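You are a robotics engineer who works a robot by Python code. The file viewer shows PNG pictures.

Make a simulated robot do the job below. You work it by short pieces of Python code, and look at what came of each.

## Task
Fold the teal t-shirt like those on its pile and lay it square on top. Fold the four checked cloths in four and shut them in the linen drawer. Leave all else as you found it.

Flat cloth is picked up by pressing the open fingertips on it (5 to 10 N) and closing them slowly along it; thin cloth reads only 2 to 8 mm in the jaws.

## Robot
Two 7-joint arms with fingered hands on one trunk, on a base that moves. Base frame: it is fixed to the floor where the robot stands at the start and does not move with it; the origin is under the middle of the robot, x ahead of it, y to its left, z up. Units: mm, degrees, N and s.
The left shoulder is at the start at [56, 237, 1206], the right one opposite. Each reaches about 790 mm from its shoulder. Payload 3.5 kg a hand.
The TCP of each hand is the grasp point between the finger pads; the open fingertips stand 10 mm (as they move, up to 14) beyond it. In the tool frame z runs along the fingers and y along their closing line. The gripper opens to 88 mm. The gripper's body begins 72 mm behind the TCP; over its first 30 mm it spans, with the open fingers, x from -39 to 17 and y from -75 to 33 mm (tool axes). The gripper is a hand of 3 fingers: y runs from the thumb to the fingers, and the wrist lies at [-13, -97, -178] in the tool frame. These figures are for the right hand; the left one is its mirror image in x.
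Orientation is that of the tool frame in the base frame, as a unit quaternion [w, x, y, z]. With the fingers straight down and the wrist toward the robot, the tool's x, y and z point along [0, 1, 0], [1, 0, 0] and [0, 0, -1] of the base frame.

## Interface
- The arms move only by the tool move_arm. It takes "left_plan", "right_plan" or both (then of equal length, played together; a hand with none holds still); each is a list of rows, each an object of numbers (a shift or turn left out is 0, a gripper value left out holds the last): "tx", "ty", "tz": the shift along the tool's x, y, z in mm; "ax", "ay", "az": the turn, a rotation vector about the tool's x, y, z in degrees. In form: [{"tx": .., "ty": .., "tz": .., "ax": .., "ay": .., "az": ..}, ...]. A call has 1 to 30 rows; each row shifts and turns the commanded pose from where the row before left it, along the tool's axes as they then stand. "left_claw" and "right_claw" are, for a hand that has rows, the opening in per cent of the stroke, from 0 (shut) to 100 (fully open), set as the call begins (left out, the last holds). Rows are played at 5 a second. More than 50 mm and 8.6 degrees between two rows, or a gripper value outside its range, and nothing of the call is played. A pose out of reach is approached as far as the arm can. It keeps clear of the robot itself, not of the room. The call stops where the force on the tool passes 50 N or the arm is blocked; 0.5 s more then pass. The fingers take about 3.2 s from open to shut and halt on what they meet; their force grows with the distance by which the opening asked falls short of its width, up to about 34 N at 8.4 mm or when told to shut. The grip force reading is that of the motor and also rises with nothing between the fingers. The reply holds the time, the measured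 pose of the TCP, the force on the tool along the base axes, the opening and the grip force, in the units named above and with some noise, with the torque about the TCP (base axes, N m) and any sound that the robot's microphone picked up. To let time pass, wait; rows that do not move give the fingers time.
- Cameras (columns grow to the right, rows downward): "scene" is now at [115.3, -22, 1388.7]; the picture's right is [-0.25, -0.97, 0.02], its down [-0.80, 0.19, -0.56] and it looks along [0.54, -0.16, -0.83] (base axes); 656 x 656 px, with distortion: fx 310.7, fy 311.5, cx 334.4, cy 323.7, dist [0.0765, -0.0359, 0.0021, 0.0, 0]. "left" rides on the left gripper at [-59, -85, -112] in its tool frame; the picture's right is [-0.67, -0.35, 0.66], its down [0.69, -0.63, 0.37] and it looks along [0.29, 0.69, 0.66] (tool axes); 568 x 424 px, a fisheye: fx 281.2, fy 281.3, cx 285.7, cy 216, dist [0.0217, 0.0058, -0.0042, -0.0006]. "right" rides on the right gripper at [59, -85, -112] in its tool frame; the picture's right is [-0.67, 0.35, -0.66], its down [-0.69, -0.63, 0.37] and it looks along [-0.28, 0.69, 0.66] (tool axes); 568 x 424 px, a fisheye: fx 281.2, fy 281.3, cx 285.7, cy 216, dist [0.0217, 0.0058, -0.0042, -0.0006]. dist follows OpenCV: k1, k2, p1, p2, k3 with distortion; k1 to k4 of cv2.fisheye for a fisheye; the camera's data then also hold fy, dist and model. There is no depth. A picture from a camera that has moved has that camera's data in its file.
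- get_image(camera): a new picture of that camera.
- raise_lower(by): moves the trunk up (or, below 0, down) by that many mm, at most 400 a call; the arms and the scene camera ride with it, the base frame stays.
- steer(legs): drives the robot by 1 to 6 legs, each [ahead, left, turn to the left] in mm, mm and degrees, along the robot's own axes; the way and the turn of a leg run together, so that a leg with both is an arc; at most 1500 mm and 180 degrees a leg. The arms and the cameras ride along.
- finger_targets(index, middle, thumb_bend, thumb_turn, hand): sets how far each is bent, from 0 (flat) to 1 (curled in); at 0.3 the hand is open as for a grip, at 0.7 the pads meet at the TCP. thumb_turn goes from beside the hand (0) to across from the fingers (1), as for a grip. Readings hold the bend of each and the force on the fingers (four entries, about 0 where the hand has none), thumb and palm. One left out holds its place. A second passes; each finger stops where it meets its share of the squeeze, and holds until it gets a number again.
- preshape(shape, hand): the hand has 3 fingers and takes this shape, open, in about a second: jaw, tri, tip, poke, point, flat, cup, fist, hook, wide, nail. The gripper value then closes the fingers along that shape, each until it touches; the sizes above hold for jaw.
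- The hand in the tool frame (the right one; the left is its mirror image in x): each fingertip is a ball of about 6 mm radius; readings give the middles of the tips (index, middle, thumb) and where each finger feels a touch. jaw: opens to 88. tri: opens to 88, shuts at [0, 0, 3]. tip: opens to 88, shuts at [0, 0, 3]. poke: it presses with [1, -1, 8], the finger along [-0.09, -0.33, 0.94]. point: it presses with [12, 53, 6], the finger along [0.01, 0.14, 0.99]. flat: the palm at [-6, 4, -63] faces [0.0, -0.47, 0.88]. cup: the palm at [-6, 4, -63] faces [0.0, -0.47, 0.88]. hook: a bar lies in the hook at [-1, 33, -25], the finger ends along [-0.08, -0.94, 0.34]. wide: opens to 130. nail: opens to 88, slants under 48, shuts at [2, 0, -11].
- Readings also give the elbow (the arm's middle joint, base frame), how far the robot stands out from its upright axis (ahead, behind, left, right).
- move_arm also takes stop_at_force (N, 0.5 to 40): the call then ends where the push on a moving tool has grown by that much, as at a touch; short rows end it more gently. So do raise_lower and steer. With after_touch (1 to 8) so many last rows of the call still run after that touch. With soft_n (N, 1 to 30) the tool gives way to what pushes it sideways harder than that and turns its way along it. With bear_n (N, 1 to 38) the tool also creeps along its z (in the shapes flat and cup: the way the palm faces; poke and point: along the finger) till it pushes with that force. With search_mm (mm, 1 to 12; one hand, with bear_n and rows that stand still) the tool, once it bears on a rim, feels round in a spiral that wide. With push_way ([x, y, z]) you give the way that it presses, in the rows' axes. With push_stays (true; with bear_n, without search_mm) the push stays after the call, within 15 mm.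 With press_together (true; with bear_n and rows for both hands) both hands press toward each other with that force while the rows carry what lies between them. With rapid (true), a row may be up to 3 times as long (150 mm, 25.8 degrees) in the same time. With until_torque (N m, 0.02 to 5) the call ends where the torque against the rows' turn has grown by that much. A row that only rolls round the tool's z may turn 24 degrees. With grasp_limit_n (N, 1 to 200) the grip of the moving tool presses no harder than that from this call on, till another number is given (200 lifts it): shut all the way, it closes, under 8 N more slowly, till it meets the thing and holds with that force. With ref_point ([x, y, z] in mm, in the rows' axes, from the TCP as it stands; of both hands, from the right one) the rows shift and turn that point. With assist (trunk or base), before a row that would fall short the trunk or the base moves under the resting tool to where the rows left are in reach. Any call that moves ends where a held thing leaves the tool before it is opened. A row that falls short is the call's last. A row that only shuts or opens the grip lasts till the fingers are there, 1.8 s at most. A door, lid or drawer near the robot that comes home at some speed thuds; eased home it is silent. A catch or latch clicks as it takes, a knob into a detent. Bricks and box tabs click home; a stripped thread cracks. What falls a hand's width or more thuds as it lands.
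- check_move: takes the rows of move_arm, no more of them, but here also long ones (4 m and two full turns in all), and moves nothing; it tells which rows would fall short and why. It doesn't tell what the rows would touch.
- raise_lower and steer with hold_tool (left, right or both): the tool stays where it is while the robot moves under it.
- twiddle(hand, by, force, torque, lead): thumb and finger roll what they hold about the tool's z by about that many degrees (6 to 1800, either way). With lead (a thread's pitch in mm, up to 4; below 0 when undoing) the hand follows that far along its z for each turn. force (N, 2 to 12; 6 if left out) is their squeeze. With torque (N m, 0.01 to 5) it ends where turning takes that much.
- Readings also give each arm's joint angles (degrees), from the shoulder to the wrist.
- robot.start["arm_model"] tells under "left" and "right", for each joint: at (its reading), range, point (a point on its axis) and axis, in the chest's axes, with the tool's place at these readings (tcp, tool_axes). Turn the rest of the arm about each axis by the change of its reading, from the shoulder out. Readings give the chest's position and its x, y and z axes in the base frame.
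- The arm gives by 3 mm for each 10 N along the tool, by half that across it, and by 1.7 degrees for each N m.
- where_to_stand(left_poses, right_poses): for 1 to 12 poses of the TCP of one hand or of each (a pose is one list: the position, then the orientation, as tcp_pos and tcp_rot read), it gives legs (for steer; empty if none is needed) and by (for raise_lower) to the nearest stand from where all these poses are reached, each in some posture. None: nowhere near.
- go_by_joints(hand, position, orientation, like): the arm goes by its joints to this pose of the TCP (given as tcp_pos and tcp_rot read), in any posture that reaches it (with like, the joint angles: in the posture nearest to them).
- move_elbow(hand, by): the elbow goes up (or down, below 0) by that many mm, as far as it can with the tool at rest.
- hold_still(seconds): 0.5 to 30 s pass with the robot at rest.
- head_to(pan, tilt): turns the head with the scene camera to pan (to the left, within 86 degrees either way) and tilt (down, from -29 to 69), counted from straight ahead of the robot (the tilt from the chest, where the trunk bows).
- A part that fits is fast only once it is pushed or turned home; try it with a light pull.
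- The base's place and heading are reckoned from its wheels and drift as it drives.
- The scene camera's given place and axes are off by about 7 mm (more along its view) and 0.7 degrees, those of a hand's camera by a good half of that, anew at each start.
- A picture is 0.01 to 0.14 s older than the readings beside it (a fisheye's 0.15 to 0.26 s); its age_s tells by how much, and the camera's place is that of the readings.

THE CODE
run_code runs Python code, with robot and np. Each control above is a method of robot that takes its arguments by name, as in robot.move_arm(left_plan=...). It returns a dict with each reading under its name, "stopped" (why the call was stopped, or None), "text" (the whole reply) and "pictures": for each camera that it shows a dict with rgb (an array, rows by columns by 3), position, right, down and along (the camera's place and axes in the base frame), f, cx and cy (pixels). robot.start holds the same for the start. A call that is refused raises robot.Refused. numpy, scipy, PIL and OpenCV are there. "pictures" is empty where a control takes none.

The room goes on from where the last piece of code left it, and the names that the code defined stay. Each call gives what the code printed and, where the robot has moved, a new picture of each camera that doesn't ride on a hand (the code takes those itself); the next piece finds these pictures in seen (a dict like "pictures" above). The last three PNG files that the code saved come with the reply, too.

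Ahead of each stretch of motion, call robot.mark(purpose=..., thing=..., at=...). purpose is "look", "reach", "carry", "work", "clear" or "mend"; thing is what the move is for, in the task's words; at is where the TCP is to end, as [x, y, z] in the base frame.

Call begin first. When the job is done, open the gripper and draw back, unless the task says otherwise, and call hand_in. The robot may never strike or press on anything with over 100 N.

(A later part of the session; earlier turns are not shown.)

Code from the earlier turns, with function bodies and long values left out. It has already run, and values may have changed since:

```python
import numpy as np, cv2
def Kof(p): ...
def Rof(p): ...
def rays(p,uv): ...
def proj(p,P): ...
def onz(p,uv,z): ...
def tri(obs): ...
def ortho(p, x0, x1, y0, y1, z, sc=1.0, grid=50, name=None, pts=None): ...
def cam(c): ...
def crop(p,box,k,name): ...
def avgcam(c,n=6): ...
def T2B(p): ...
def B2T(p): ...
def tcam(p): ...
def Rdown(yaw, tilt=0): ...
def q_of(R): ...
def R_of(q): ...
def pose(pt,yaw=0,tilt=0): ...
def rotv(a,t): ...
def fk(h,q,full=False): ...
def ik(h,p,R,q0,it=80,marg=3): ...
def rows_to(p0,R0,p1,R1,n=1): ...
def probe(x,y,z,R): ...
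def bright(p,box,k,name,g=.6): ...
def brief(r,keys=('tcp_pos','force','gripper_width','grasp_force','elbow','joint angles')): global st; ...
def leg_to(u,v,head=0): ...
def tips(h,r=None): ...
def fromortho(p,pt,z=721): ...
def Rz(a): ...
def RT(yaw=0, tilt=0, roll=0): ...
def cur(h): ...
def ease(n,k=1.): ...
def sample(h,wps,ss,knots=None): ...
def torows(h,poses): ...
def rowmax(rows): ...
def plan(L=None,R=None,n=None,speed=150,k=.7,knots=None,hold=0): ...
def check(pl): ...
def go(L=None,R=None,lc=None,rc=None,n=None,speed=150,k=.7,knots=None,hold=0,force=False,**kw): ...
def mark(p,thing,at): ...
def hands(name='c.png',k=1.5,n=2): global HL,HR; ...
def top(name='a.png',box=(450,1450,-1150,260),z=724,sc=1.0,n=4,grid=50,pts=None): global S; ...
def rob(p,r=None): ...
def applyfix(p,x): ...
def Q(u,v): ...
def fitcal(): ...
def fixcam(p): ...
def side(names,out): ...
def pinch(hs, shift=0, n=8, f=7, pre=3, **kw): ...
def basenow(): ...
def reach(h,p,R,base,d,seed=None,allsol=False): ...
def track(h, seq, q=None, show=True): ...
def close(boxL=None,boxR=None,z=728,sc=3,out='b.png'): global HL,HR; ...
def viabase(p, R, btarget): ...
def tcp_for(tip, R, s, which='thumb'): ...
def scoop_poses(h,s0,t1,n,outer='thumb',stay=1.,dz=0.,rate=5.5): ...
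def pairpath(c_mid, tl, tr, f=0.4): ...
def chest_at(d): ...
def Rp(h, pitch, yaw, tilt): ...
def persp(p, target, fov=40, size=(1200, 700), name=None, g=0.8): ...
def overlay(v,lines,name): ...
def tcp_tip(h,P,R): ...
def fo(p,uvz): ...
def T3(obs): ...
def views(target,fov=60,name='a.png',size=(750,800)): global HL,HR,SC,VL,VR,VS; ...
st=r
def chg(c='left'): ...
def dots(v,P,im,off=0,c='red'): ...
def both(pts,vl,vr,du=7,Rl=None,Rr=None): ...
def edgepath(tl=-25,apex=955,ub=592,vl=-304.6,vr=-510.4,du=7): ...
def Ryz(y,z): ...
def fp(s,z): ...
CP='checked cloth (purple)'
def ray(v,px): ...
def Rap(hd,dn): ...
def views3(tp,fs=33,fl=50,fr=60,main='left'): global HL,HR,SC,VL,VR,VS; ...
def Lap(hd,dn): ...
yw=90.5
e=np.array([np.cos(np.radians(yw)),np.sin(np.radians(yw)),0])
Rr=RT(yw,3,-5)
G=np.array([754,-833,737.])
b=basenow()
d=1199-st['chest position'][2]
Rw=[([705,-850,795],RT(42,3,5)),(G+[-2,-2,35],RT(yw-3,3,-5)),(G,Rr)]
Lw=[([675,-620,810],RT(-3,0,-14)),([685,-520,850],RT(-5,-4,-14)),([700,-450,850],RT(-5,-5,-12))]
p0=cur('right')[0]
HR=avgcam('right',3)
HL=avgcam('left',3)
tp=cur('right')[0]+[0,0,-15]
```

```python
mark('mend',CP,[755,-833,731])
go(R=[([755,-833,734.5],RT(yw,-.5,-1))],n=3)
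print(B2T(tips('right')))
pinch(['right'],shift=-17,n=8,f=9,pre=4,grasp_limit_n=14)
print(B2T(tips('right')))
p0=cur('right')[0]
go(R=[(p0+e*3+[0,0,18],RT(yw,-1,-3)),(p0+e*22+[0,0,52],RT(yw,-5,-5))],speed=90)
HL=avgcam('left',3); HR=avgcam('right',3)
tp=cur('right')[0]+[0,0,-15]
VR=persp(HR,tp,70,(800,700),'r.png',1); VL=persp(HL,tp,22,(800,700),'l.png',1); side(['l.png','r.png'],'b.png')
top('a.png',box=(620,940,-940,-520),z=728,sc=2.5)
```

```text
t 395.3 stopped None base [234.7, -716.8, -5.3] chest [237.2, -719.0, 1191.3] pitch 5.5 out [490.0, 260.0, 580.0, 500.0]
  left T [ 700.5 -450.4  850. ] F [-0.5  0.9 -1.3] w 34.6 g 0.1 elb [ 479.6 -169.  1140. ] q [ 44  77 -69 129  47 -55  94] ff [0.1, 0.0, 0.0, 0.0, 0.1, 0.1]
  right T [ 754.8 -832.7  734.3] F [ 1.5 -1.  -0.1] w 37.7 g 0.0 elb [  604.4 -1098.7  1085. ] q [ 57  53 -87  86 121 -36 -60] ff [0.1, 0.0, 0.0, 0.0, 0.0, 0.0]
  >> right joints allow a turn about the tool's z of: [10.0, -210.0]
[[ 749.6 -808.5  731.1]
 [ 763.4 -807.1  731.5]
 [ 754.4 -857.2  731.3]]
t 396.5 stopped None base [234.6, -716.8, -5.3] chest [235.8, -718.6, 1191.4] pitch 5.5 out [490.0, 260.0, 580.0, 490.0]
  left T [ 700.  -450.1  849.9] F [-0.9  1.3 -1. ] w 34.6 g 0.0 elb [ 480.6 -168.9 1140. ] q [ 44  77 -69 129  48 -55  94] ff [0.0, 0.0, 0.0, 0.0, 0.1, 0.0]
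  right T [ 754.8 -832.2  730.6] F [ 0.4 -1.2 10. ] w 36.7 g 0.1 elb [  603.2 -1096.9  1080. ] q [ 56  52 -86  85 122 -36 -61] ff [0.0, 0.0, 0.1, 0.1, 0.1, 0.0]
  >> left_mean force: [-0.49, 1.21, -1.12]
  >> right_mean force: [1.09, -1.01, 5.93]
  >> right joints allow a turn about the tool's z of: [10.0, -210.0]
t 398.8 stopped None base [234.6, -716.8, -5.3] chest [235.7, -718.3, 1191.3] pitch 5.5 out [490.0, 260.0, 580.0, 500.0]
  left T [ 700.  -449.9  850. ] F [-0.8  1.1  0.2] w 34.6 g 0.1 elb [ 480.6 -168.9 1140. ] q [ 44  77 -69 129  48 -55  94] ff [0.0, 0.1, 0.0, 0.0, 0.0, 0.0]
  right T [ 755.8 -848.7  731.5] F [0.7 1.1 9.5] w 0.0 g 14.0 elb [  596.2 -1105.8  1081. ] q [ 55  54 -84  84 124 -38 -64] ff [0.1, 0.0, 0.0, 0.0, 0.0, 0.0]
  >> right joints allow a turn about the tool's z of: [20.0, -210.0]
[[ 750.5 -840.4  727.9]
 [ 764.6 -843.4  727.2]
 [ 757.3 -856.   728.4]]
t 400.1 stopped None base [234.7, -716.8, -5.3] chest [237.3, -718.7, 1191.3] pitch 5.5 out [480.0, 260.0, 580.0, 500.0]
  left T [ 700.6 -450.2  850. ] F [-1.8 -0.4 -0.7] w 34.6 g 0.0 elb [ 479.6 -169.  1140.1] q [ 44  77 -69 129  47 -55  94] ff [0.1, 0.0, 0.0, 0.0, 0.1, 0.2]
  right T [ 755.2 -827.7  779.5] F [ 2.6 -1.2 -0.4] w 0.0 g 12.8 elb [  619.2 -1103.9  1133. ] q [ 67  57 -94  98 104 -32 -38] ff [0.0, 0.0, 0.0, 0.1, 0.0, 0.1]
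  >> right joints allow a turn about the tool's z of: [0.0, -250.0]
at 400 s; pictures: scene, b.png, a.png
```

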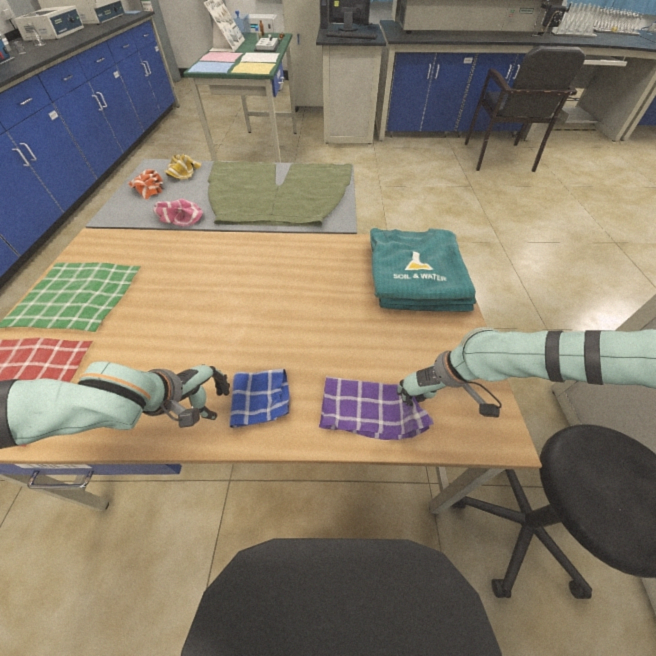

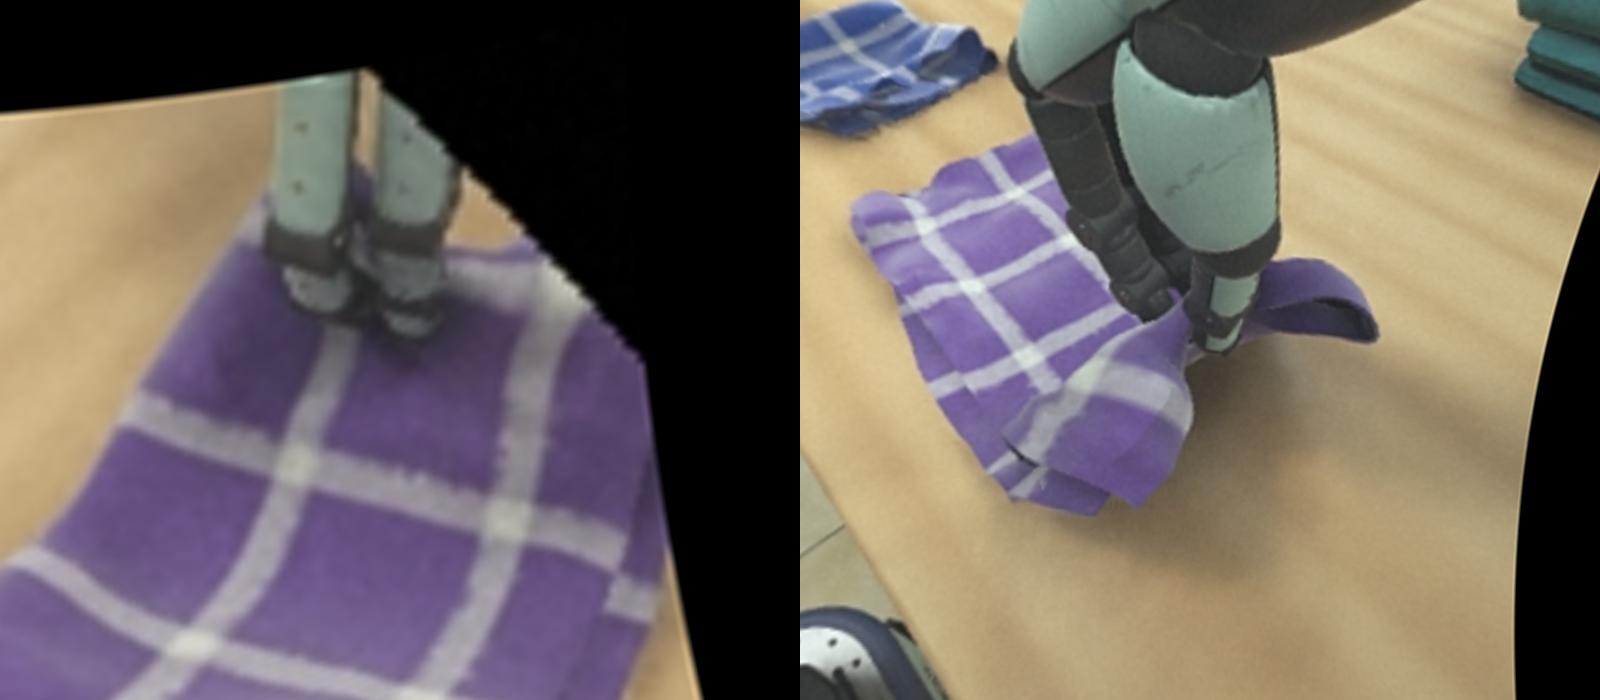

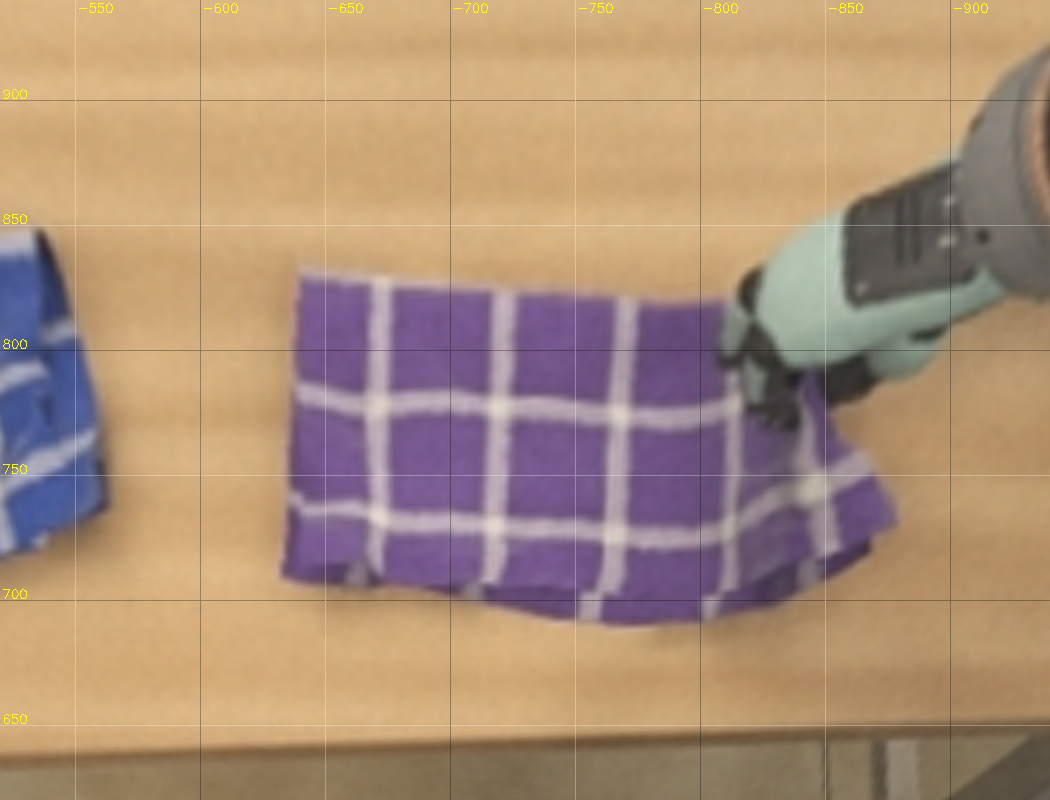

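```python
yw=86; e=np.array([np.cos(np.radians(yw)),np.sin(np.radians(yw)),0]); M=np.array([761.3,-761.7,0])
Rw=[(fp(-38,814),RT(yw+2,-10,-5)),(fp(6,822),RT(yw,-17,-5)),(fp(58,800),RT(yw,-25,-5)),(fp(102,753),RT(yw,-33,-5))]
mark('work',CP,Rw[-1][0])
go(R=Rw,speed=100)
top('a.png',box=(640,920,-860,-540),z=730,sc=3.0)
HR=avgcam('right',3); HL=avgcam('left',3); tp=cur('right')[0]+[-10,-15,-10]
VR=persp(HR,tp,60,(800,700),'r.png',1); VL=persp(HL,tp,32,(800,700),'l.png',1); side(['l.png','r.png'],'b.png')
```

```text
t 403.4 stopped None base [234.7, -716.8, -5.3] chest [237.5, -717.7, 1191.3] pitch 5.5 out [500.0, 260.0, 580.0, 300.0]
  left T [ 700.4 -449.6  849.8] F [-1.8 -0.4 -0.4] w 34.6 g 0.1 elb [ 480.6 -168.9 1140. ] q [ 44  77 -69 129  47 -55  94] ff [0.0, 0.0, 0.0, 0.1, 0.1, 0.1]
  right T [ 768.1 -660.3  752.9] F [ 0.3 -1.2  1.2] w 0.0 g 13.8 elb [ 676.4 -867.1 1118. ] q [  83   12 -105   66  101  -60    5] ff [0.0, 0.1, 0.0, 0.0, 0.0, 0.0]
  >> right joints allow a turn about the tool's z of: [100.0, -40.0]
at 403 s; pictures: scene, a.png, b.png
```

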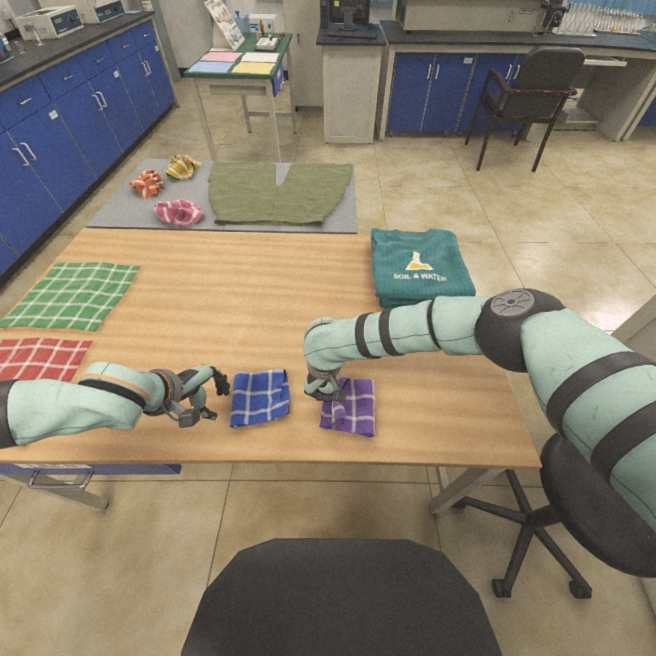

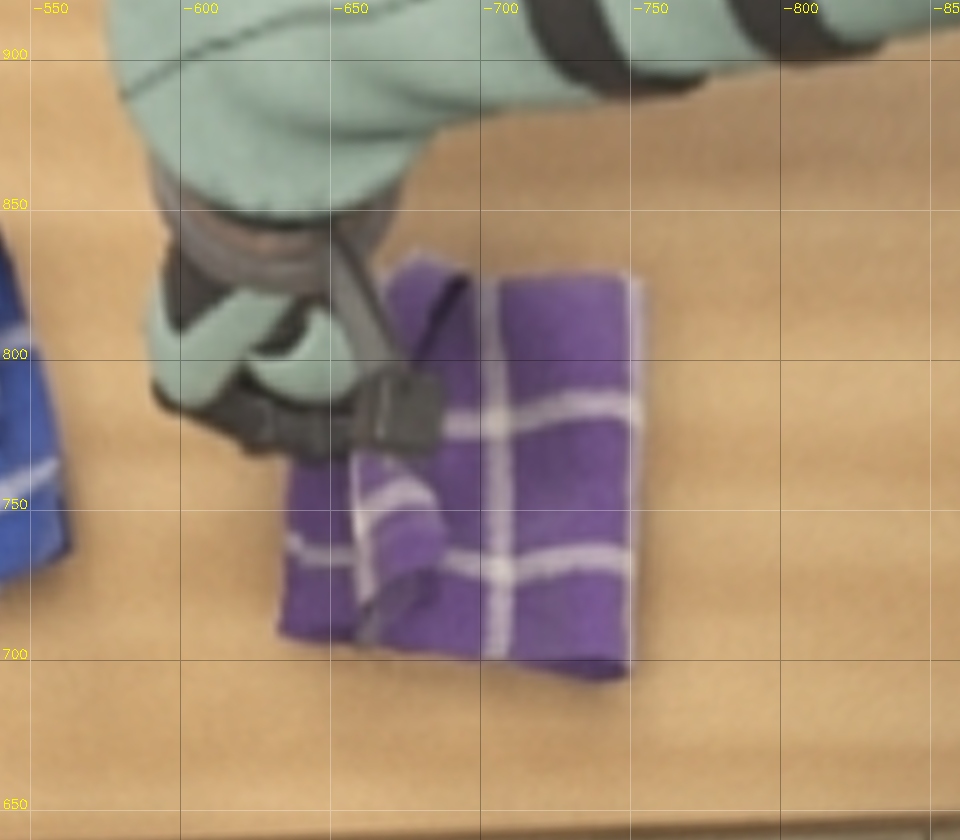

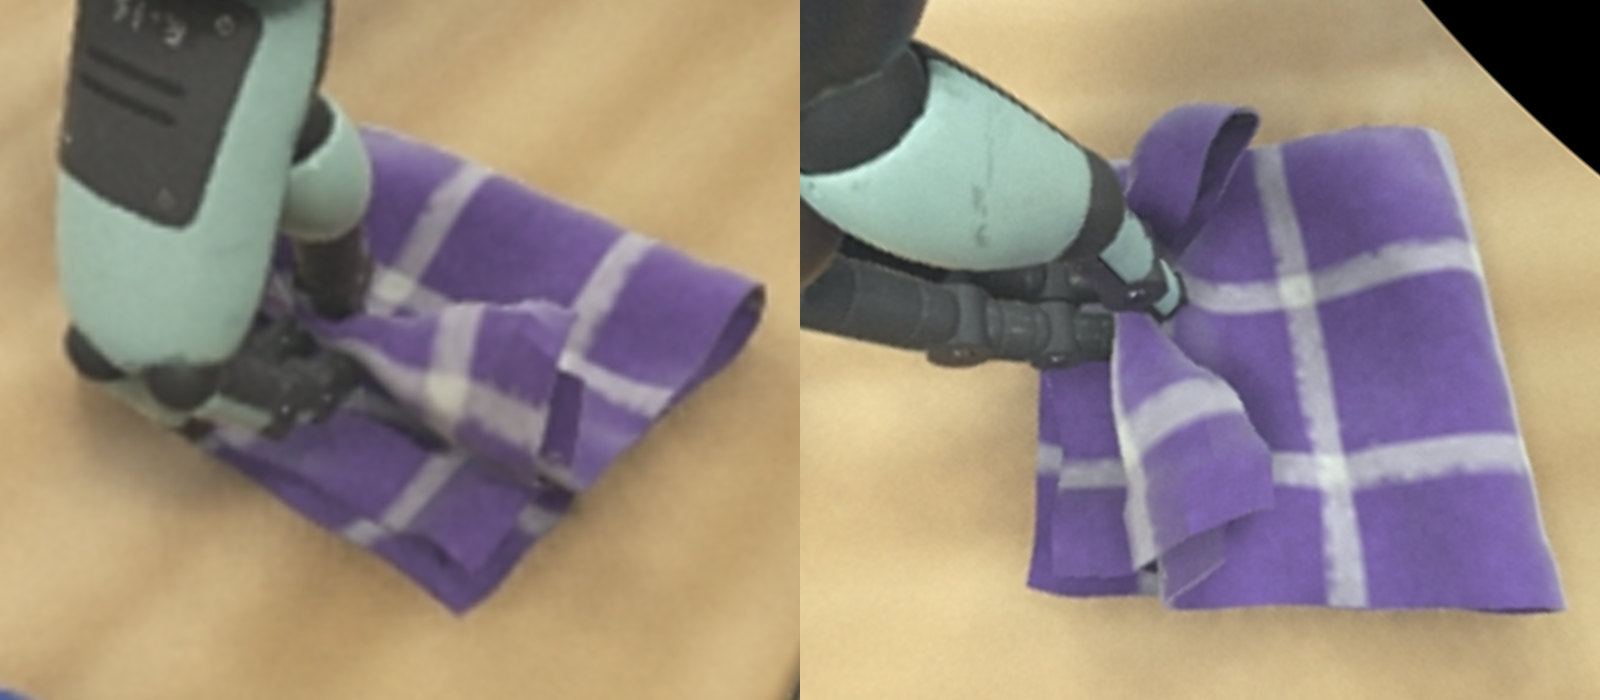

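```python
Rw=[(fp(104,751),RT(yw,-50,-5))]
print(check(plan(None,Rw,n=4)))
go(R=Rw,n=4)
Rw=[(fp(105,751),RT(yw,-42,-5)),(fp(116,746),RT(yw,-22,-5)),(fp(150,744),RT(yw,-6,-5)),(fp(168,768),RT(yw,0,-6))]
mark('clear',CP,Rw[-1][0])
go(R=Rw,rc=28,n=13,k=.3,knots=[0,.25,.5,.8,1])
top('a.png',box=(640,920,-860,-540),z=730,sc=3.0)
hands('c.png')
```

```text
(True, 'every row is in reach')
t 404.6 stopped None base [234.7, -716.8, -5.3] chest [237.3, -717.0, 1191.3] pitch 5.5 out [510.0, 260.0, 580.0, 310.0]
  left T [ 700.3 -449.5  849.8] F [-1.8 -0.2 -0.5] w 34.6 g 0.1 elb [ 480.6 -168.9 1140. ] q [ 44  77 -69 129  47 -56  94] ff [0.1, 0.0, 0.0, 0.0, 0.0, 0.1]
  right T [ 768.4 -657.7  750.6] F [ 0.7 -1.1  0.9] w 0.0 g 13.8 elb [ 645.1 -794.4 1095. ] q [  82   -4 -107   43  113  -80    4] ff [0.1, 0.0, 0.0, 0.0, 0.1, 0.0]
  >> right joints allow a turn about the tool's z of: [50.0, -10.0]
t 407.5 stopped None base [234.7, -716.8, -5.3] chest [237.3, -718.1, 1191.5] pitch 5.5 out [490.0, 260.0, 580.0, 330.0]
  left T [ 700.5 -449.8  849.8] F [-2.  -0.2 -0.9] w 34.6 g 0.2 elb [ 479.6 -169.  1140. ] q [ 44  77 -69 129  47 -55  94] ff [0.1, 0.1, 0.1, 0.0, 0.0, 0.0]
  right T [ 772.3 -594.   768.7] F [ 1.1 -0.2  0.4] w 24.5 g 0.1 elb [ 663.3 -932.1 1073. ] q [ 70  21 -89  75  84 -34  -8] ff [0.1, 0.0, 0.0, 0.0, 0.1, 0.1]
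  >> right joints allow a turn about the tool's z of: [0.0, -60.0]
at 407 s; pictures: scene, a.png, c.png
```

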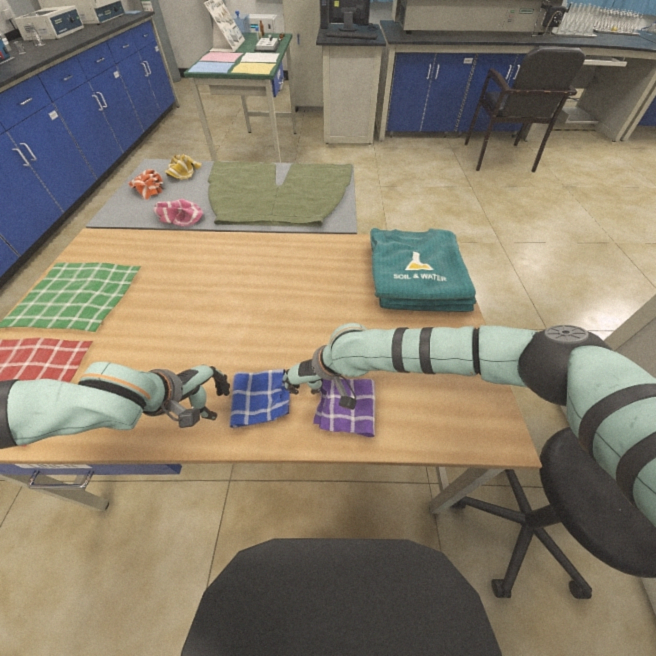

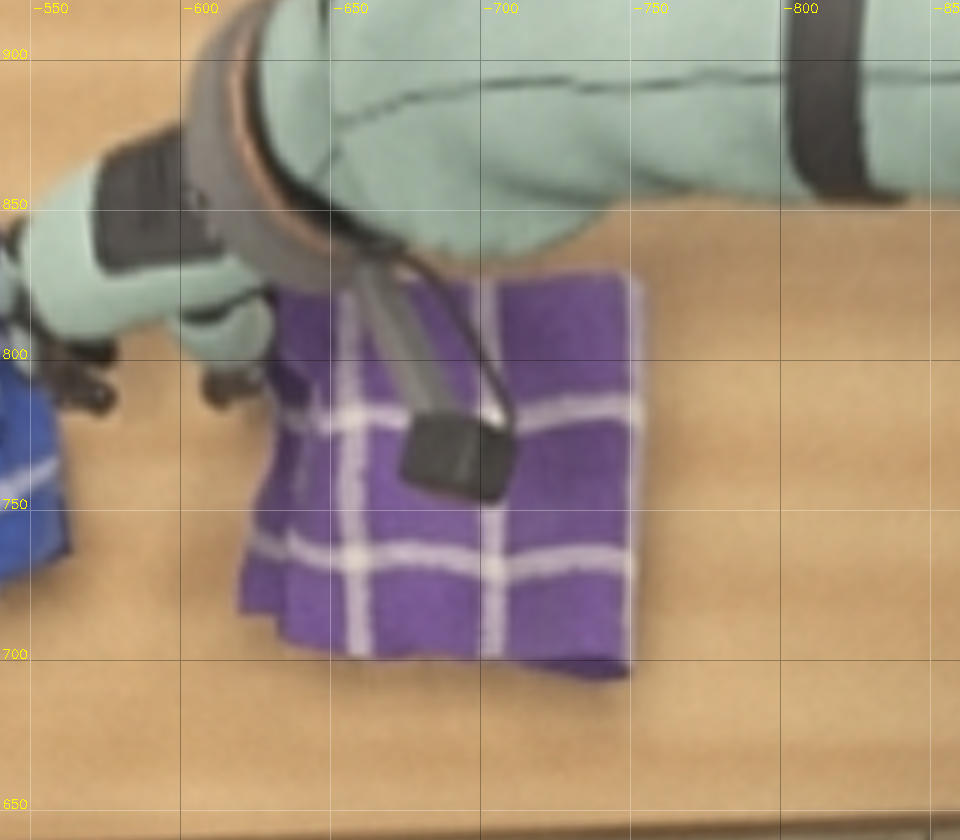

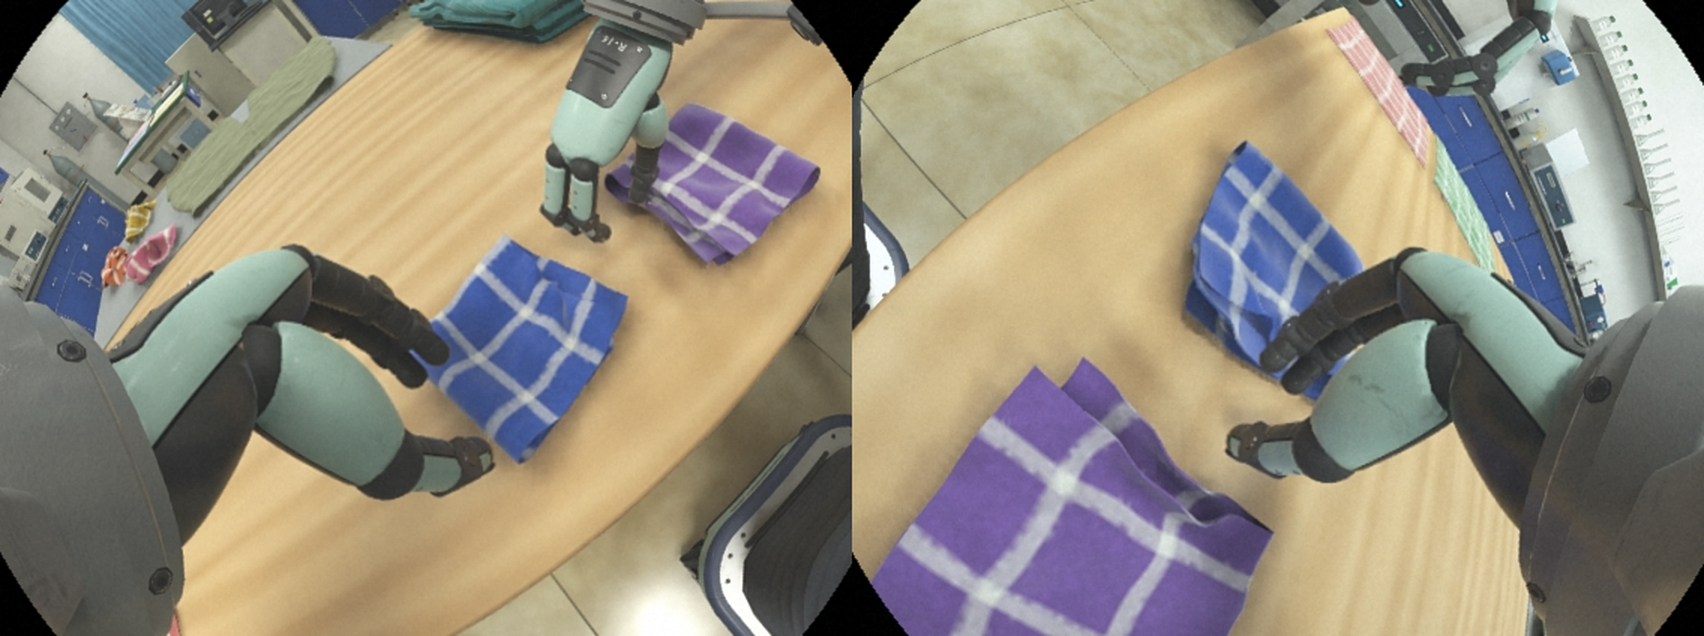

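```python
CR='checked cloth (red)'
bt=(300,88,1.8)
Lp=viabase([672,195,815],RT(0,-3,-8),bt); Rp=viabase([678,-22,815],RT(3,-3,8),bt)
print(Lp[0],Rp[0])
mark('reach',CR,[678,-22,815])
go(L=[([698,-505,838],RT(-3,-4,-10)),Lp],R=[([755,-650,815],RT(58,0,0)),Rp],lc=42,rc=42,speed=140,knots=[0,.4,1])
r=robot.steer(legs=[leg_to(*bt)]); brief(r); print(basenow())
top('a.png',box=(560,1280,-620,300),z=725,sc=1.3)
hands('c.png')
```

```text
[ 693.5 -575.3  815. ] [ 699.5 -792.3  815. ]
t 411.4 stopped None base [234.7, -716.8, -5.3] chest [236.7, -719.5, 1191.0] pitch 5.5 out [430.0, 260.0, 480.0, 500.0]
  left T [ 693.2 -576.1  814.5] F [ 0.2 -0.7 -0.4] w 36.0 g 0.1 elb [ 545.4 -260.6 1032. ] q [ 45  47 -73 125  44 -92 117] ff [0.0, 0.0, 0.0, 0.1, 0.1, 0.0]
  right T [ 698.5 -792.5  813.2] F [ 0.7 -0.  -0.2] w 35.5 g 0.2 elb [  542.8 -1113.4  1021. ] q [ 37  50 -66 127  41 -90 112] ff [0.0, 0.0, 0.0, 0.0, 0.0, 0.0]
  >> left joints allow a turn about the tool's z of: [250.0, -50.0]
  >> right joints allow a turn about the tool's z of: [50.0, -330.0]
t 415.8 stopped None base [311.2, 71.7, -4.3] chest [309.9, 70.9, 1191.0] pitch 5.5 out [430.0, 260.0, 480.0, 500.0]
  left T [667.  221.8 814.7] F [-0.8  0.7 -0.2] w 36.0 g 0.0 elb [ 515.6  536.8 1032. ] q [ 45  47 -73 125  44 -92 117] ff [0.1, 0.0, 0.0, 0.0, 0.0, 0.1]
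  right T [674.6   5.5 812.9] F [ 0.7 -0.   0.4] w 35.5 g 0.1 elb [ 522.  -315.9 1021. ] q [ 37  50 -66 127  41 -90 112] ff [0.1, 0.0, 0.0, 0.0, 0.0, 0.0]
(np.float64(299.95147318767073), np.float64(109.61497950803087), np.float64(2.8))
at 416 s; pictures: scene, a.png, c.png
```

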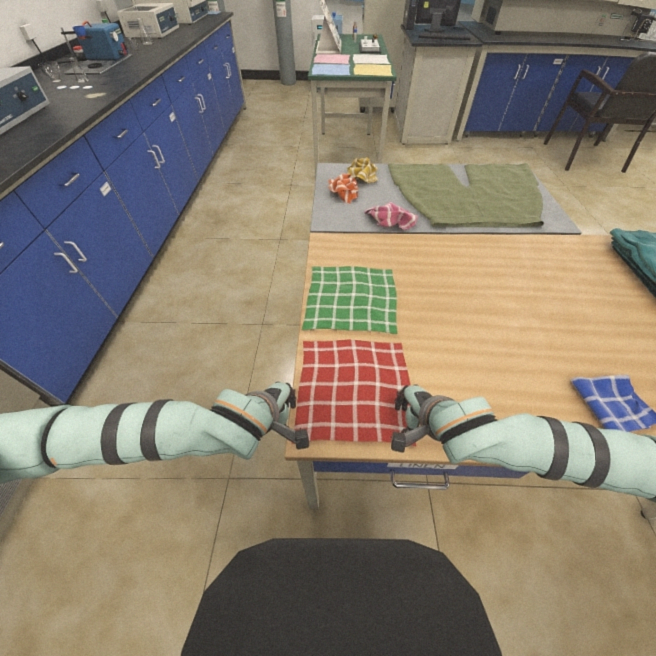

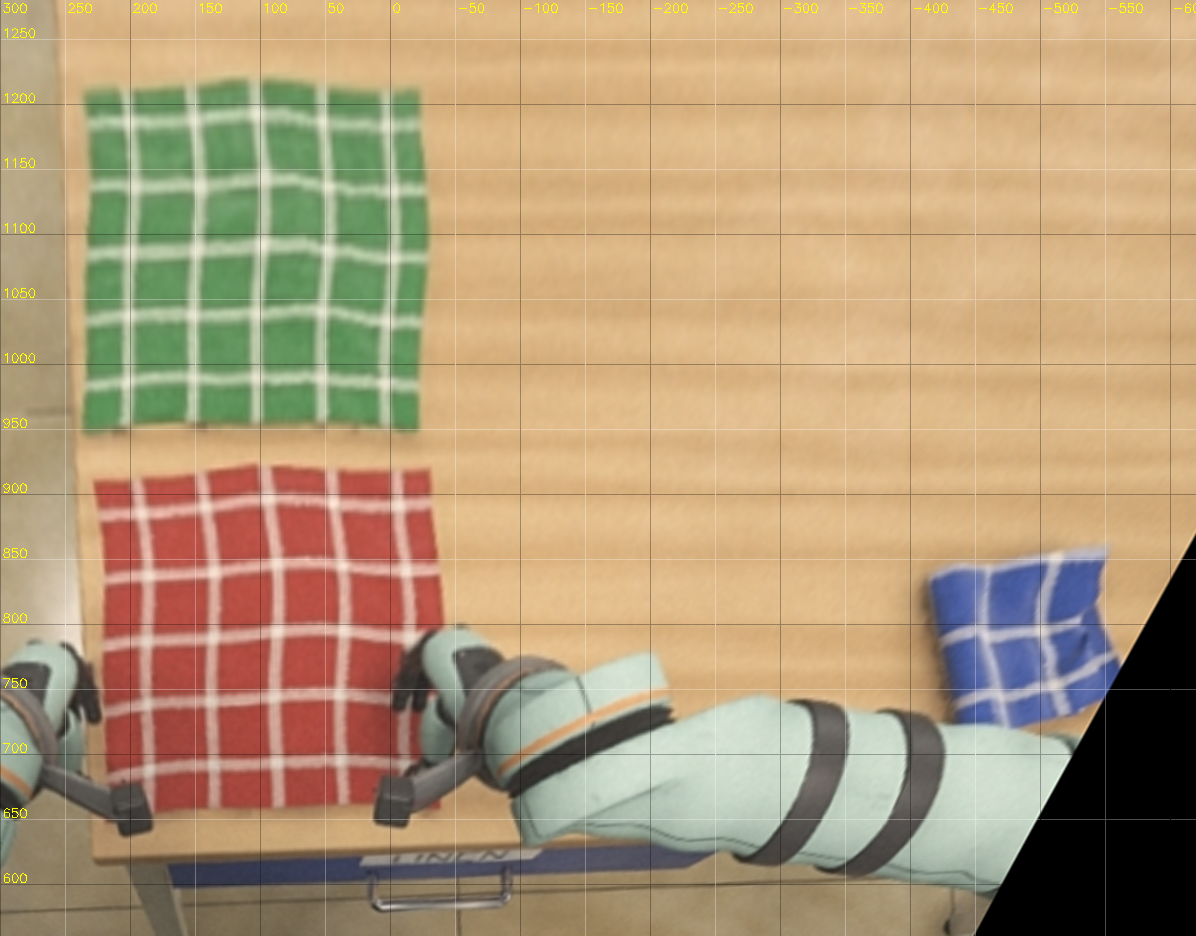

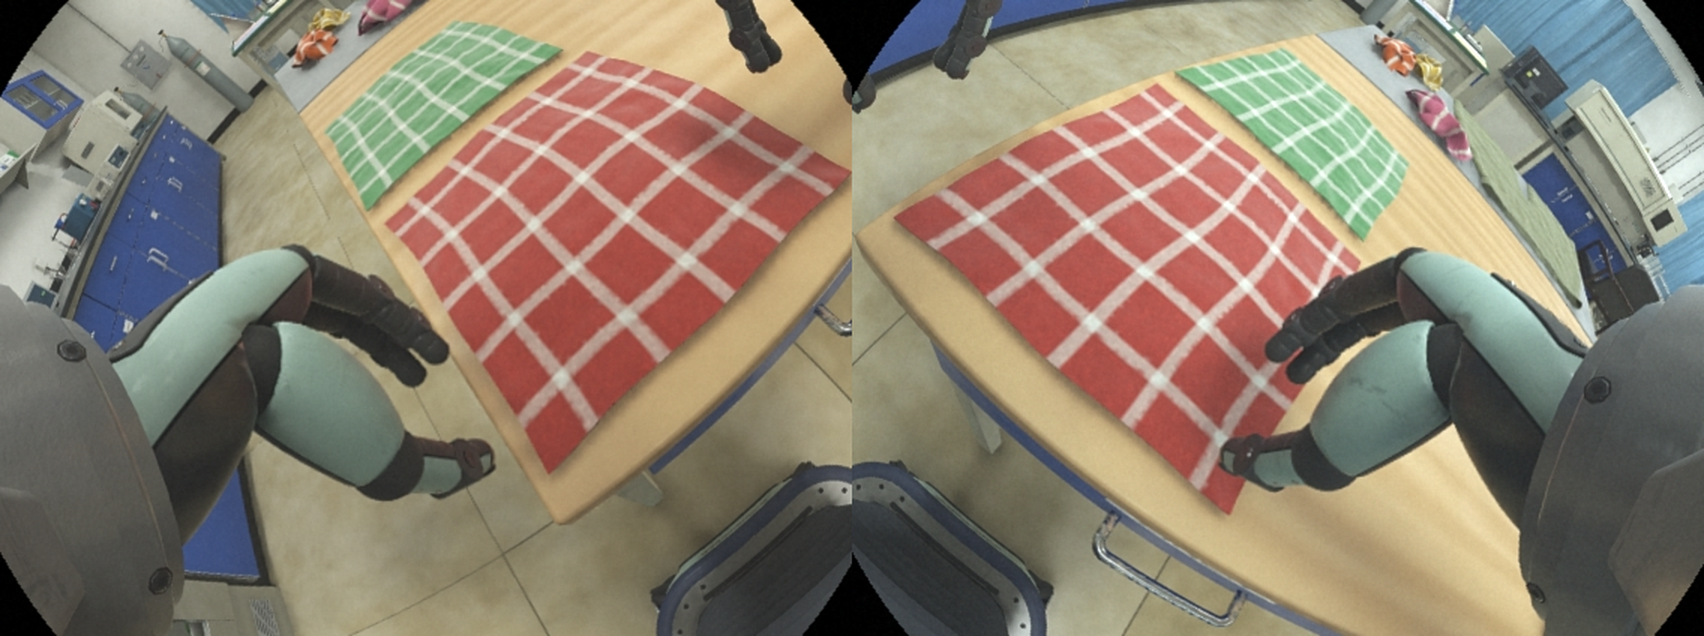

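```python
close(boxL=(600,760,100,260),boxR=(600,760,-80,80),z=726,sc=4)
print(st['left_fingertips'],st['right_fingertips'])
```

```text
[[-5.3, 24.1, 4.2], [8.7, 24.3, 2.5], [0.6, -24.8, 1.8]] [[5.1, 25.2, 2.6], [-8.8, 24.1, 2.2], [0.3, -24.3, 3.5]]
at 416 s; pictures: b.png
```

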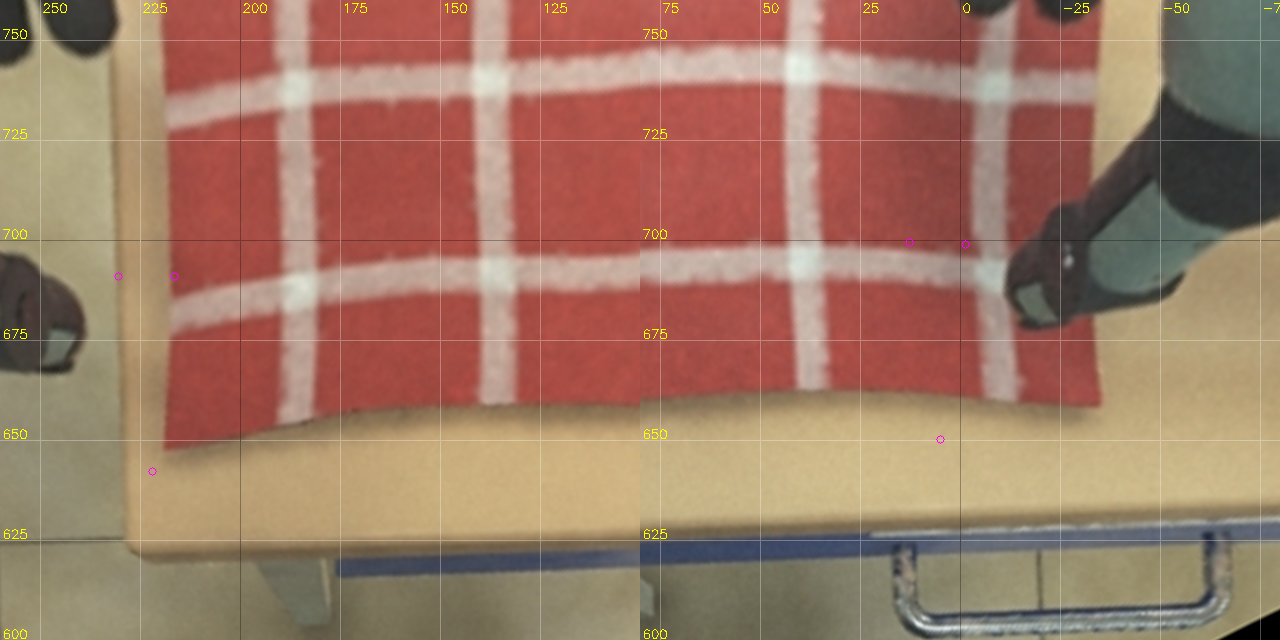

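```python
Rl=RT(2,.7,-2); Rr=RT(2,.7,2)
GL=np.array([669.5,195,734.]); GR=np.array([676.5,-11,734.])
mark('reach',CR,GL)
go(L=[(GL+[0,3,25],Rl),(GL,Rl)],R=[(GR+[0,2,25],Rr),(GR,Rr)],speed=90)
print(B2T(tips('left')),B2T(tips('right')))
mark('work',CR,GL)
pinch(['left','right'],shift=-17,n=8,f=8,pre=4,grasp_limit_n=12)
pl_=cur('left')[0]; pr_=cur('right')[0]
go(L=[(pl_+[2,-2,20],RT(2,-2,-4)),(pl_+[0,-8,50],RT(2,-6,-6))],R=[(pr_+[2,-1,20],RT(2,-2,4)),(pr_+[0,-6,50],RT(2,-6,6))],speed=90)
hands('c.png')
```

```text
t 417.8 stopped None base [311.3, 71.7, -4.3] chest [309.9, 72.3, 1190.8] pitch 5.5 out [430.0, 260.0, 420.0, 480.0]
  left T [669.3 196.2 734.6] F [-0.8 -0.7  1.4] w 36.0 g 0.0 elb [512. 485. 983.] q [ 41  35 -80 109  29 -92 120] ff [0.1, 0.1, 0.0, 0.0, 0.0, 0.1]
  right T [676.4 -10.1 734.5] F [1.4 0.7 1.2] w 35.5 g 0.0 elb [ 504.9 -299.9  990. ] q [ 32  45 -72 115  24 -85 112] ff [0.1, 0.0, 0.0, 0.0, 0.0, 0.0]
  >> left joints allow a turn about the tool's z of: [250.0, -70.0]
  >> right joints allow a turn about the tool's z of: [90.0, -330.0]
[[693.6 191.6 730.9]
 [693.3 205.7 732. ]
 [644.5 195.9 732.5]] [[701.4  -3.9 732.3]
 [700.9 -17.8 732.2]
 [652.2 -10.6 730.8]]
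t 419.1 stopped None base [311.3, 71.7, -4.3] chest [308.6, 72.6, 1191.0] pitch 5.5 out [430.0, 260.0, 420.0, 480.0]
  left T [669.8 195.9 730.1] F [0.2 1.3 7.9] w 36.7 g 0.0 elb [511.2 482.9 982. ] q [ 41  34 -80 108  28 -91 120] ff [0.1, 0.0, 0.1, 0.1, 1.8, 0.0]
  right T [677.  -10.4 730.2] F [ 1.4 -0.   7.7] w 36.0 g 0.1 elb [ 503.8 -299.   989. ] q [ 32  45 -72 114  24 -84 112] ff [0.0, 0.0, 0.0, 0.0, 2.8, 0.0]
  >> left_mean force: [0.24, 0.18, 3.59]
  >> left_touch: [-, -, [-3.4, -27.9, 10.1]]
  >> right_mean force: [1.43, 0.11, 3.94]
  >> right_touch: [-, -, [2.7, -29.3, 8.7]]
  >> left joints allow a turn about the tool's z of: [250.0, -70.0]
  >> right joints allow a turn about the tool's z of: [90.0, -330.0]
t 421.4 stopped None base [311.3, 71.7, -4.3] chest [308.2, 72.4, 1190.9] pitch 5.4 out [400.0, 260.0, 420.0, 480.0]
  left T [653.  194.6 730.1] F [-0.1 -0.6  8.6] w 0.0 g 11.7 elb [501.8 485.7 975. ] q [ 39  34 -80 110  27 -93 121] ff [0.0, 0.0, 0.1, 0.0, 2.6, 0.1]
  right T [659.4 -10.2 730.7] F [1.9 0.7 6.5] w 0.0 g 12.4 elb [ 493.  -301.4  984. ] q [ 30  45 -72 116  22 -86 113] ff [0.1, 0.0, 0.1, 0.0, 1.7, 0.0]
  >> left_touch: [-, -, [-2.2, -10.6, 9.6]]
  >> right_touch: [-, -, [2.2, -9.9, 10.7]]
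  >> left joints allow a turn about the tool's z of: [240.0, -70.0]
  >> right joints allow a turn about the tool's z of: [90.0, -330.0]
t 423.1 stopped None base [311.3, 71.7, -4.3] chest [309.9, 72.2, 1191.2] pitch 5.5 out [400.0, 260.0, 430.0, 510.0]
  left T [653.1 187.  776.4] F [-0.3 -1.  -0.7] w 0.0 g 11.9 elb [515.7 495.5 994. ] q [ 42  37 -74 117  42 -97 120] ff [0.0, 0.1, 0.1, 0.1, 0.1, 0.0]
  right T [659.9 -16.3 777.8] F [1.1 1.9 0.4] w 0.0 g 12.5 elb [ 504.7 -322.1 1013. ] q [ 33  51 -66 124  39 -88 110] ff [0.0, 0.1, 0.0, 0.0, 0.1, 0.0]
  >> left joints allow a turn about the tool's z of: [240.0, -60.0]
  >> right joints allow a turn about the tool's z of: [70.0, -330.0]
at 423 s; pictures: scene, c.png
```

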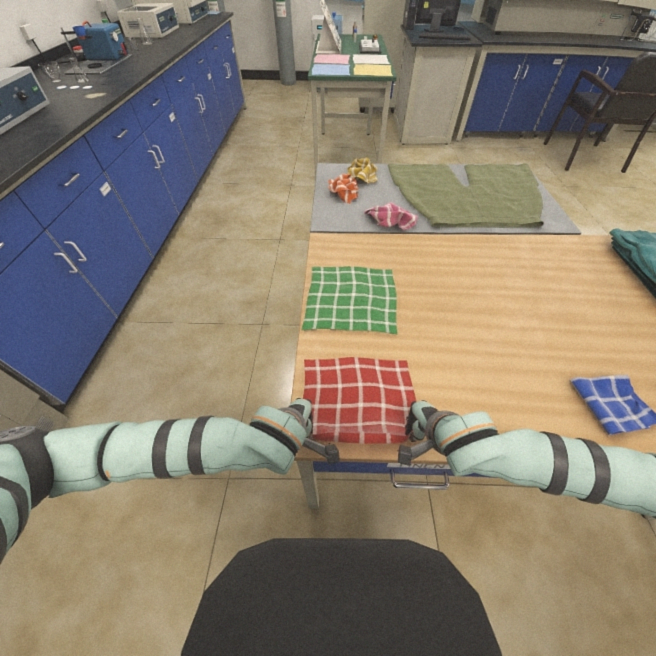

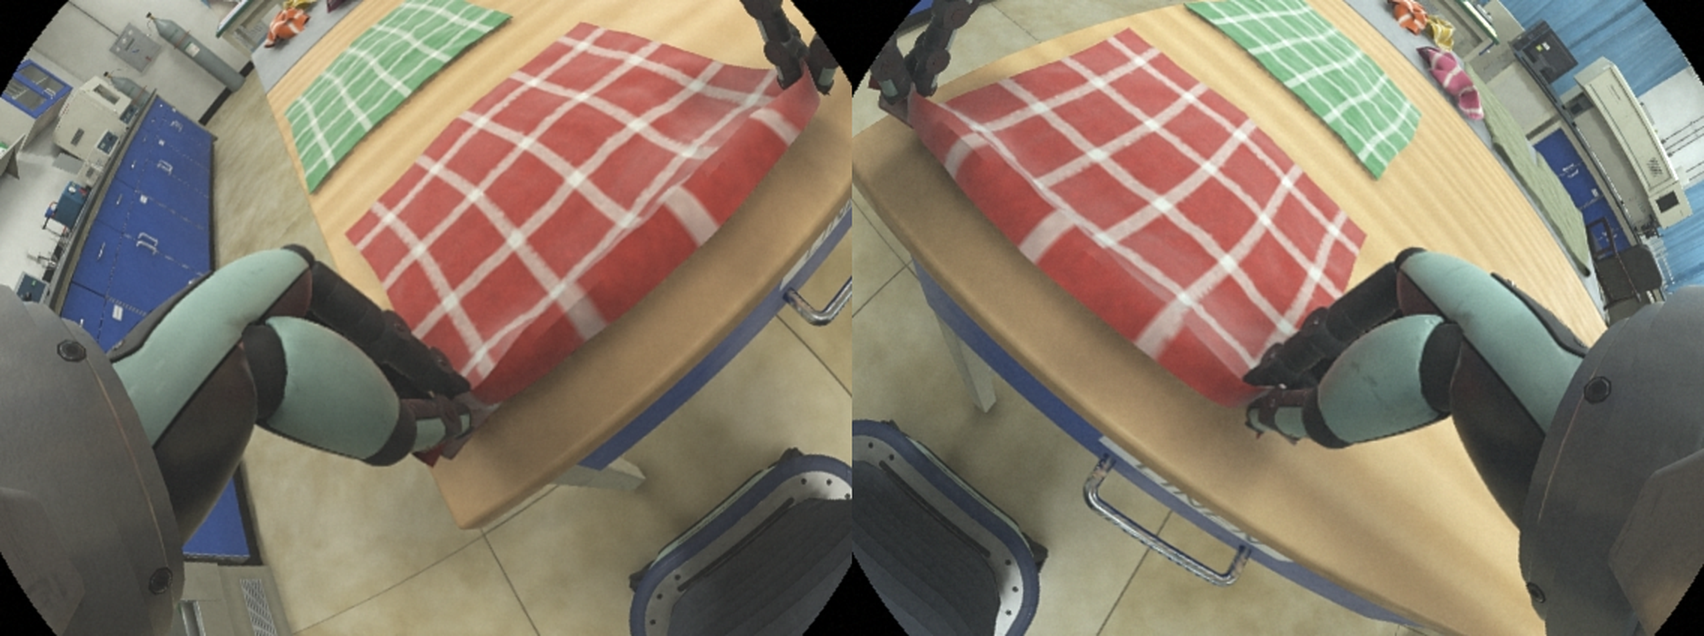

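```python
L=[([643,178,808],RT(2,-12,-8)),([638,172,836],RT(2,-20,-10))]; R=[([650,-25,808],RT(2,-12,8)),([645,-31,836],RT(2,-20,10))]
mark('work',CR,L[-1][0])
go(L=L,R=R,speed=80)
top('a.png',box=(580,1000,-160,300),z=725,sc=2.4)
hands('c.png')
```

```text
t 424.3 stopped None base [311.3, 71.7, -4.3] chest [310.5, 72.0, 1191.1] pitch 5.5 out [400.0, 260.0, 440.0, 530.0]
  left T [638.5 172.3 835.8] F [-0.4 -2.2 -0.7] w 0.0 g 12.0 elb [ 542.   494.8 1020. ] q [  48   38  -66  122   70 -105  122] ff [0.1, 0.0, 0.0, 0.0, 0.0, 0.1]
  right T [645.5 -31.2 835.8] F [ 0.5 -0.3  0.4] w 0.0 g 12.0 elb [ 524.9 -346.8 1066. ] q [ 40  60 -61 130  67 -89 109] ff [0.1, 0.0, 0.0, 0.0, 0.1, 0.0]
  >> left joints allow a turn about the tool's z of: [190.0, -30.0]
  >> right joints allow a turn about the tool's z of: [40.0, -170.0]
at 424 s; pictures: scene, a.png, c.png
```

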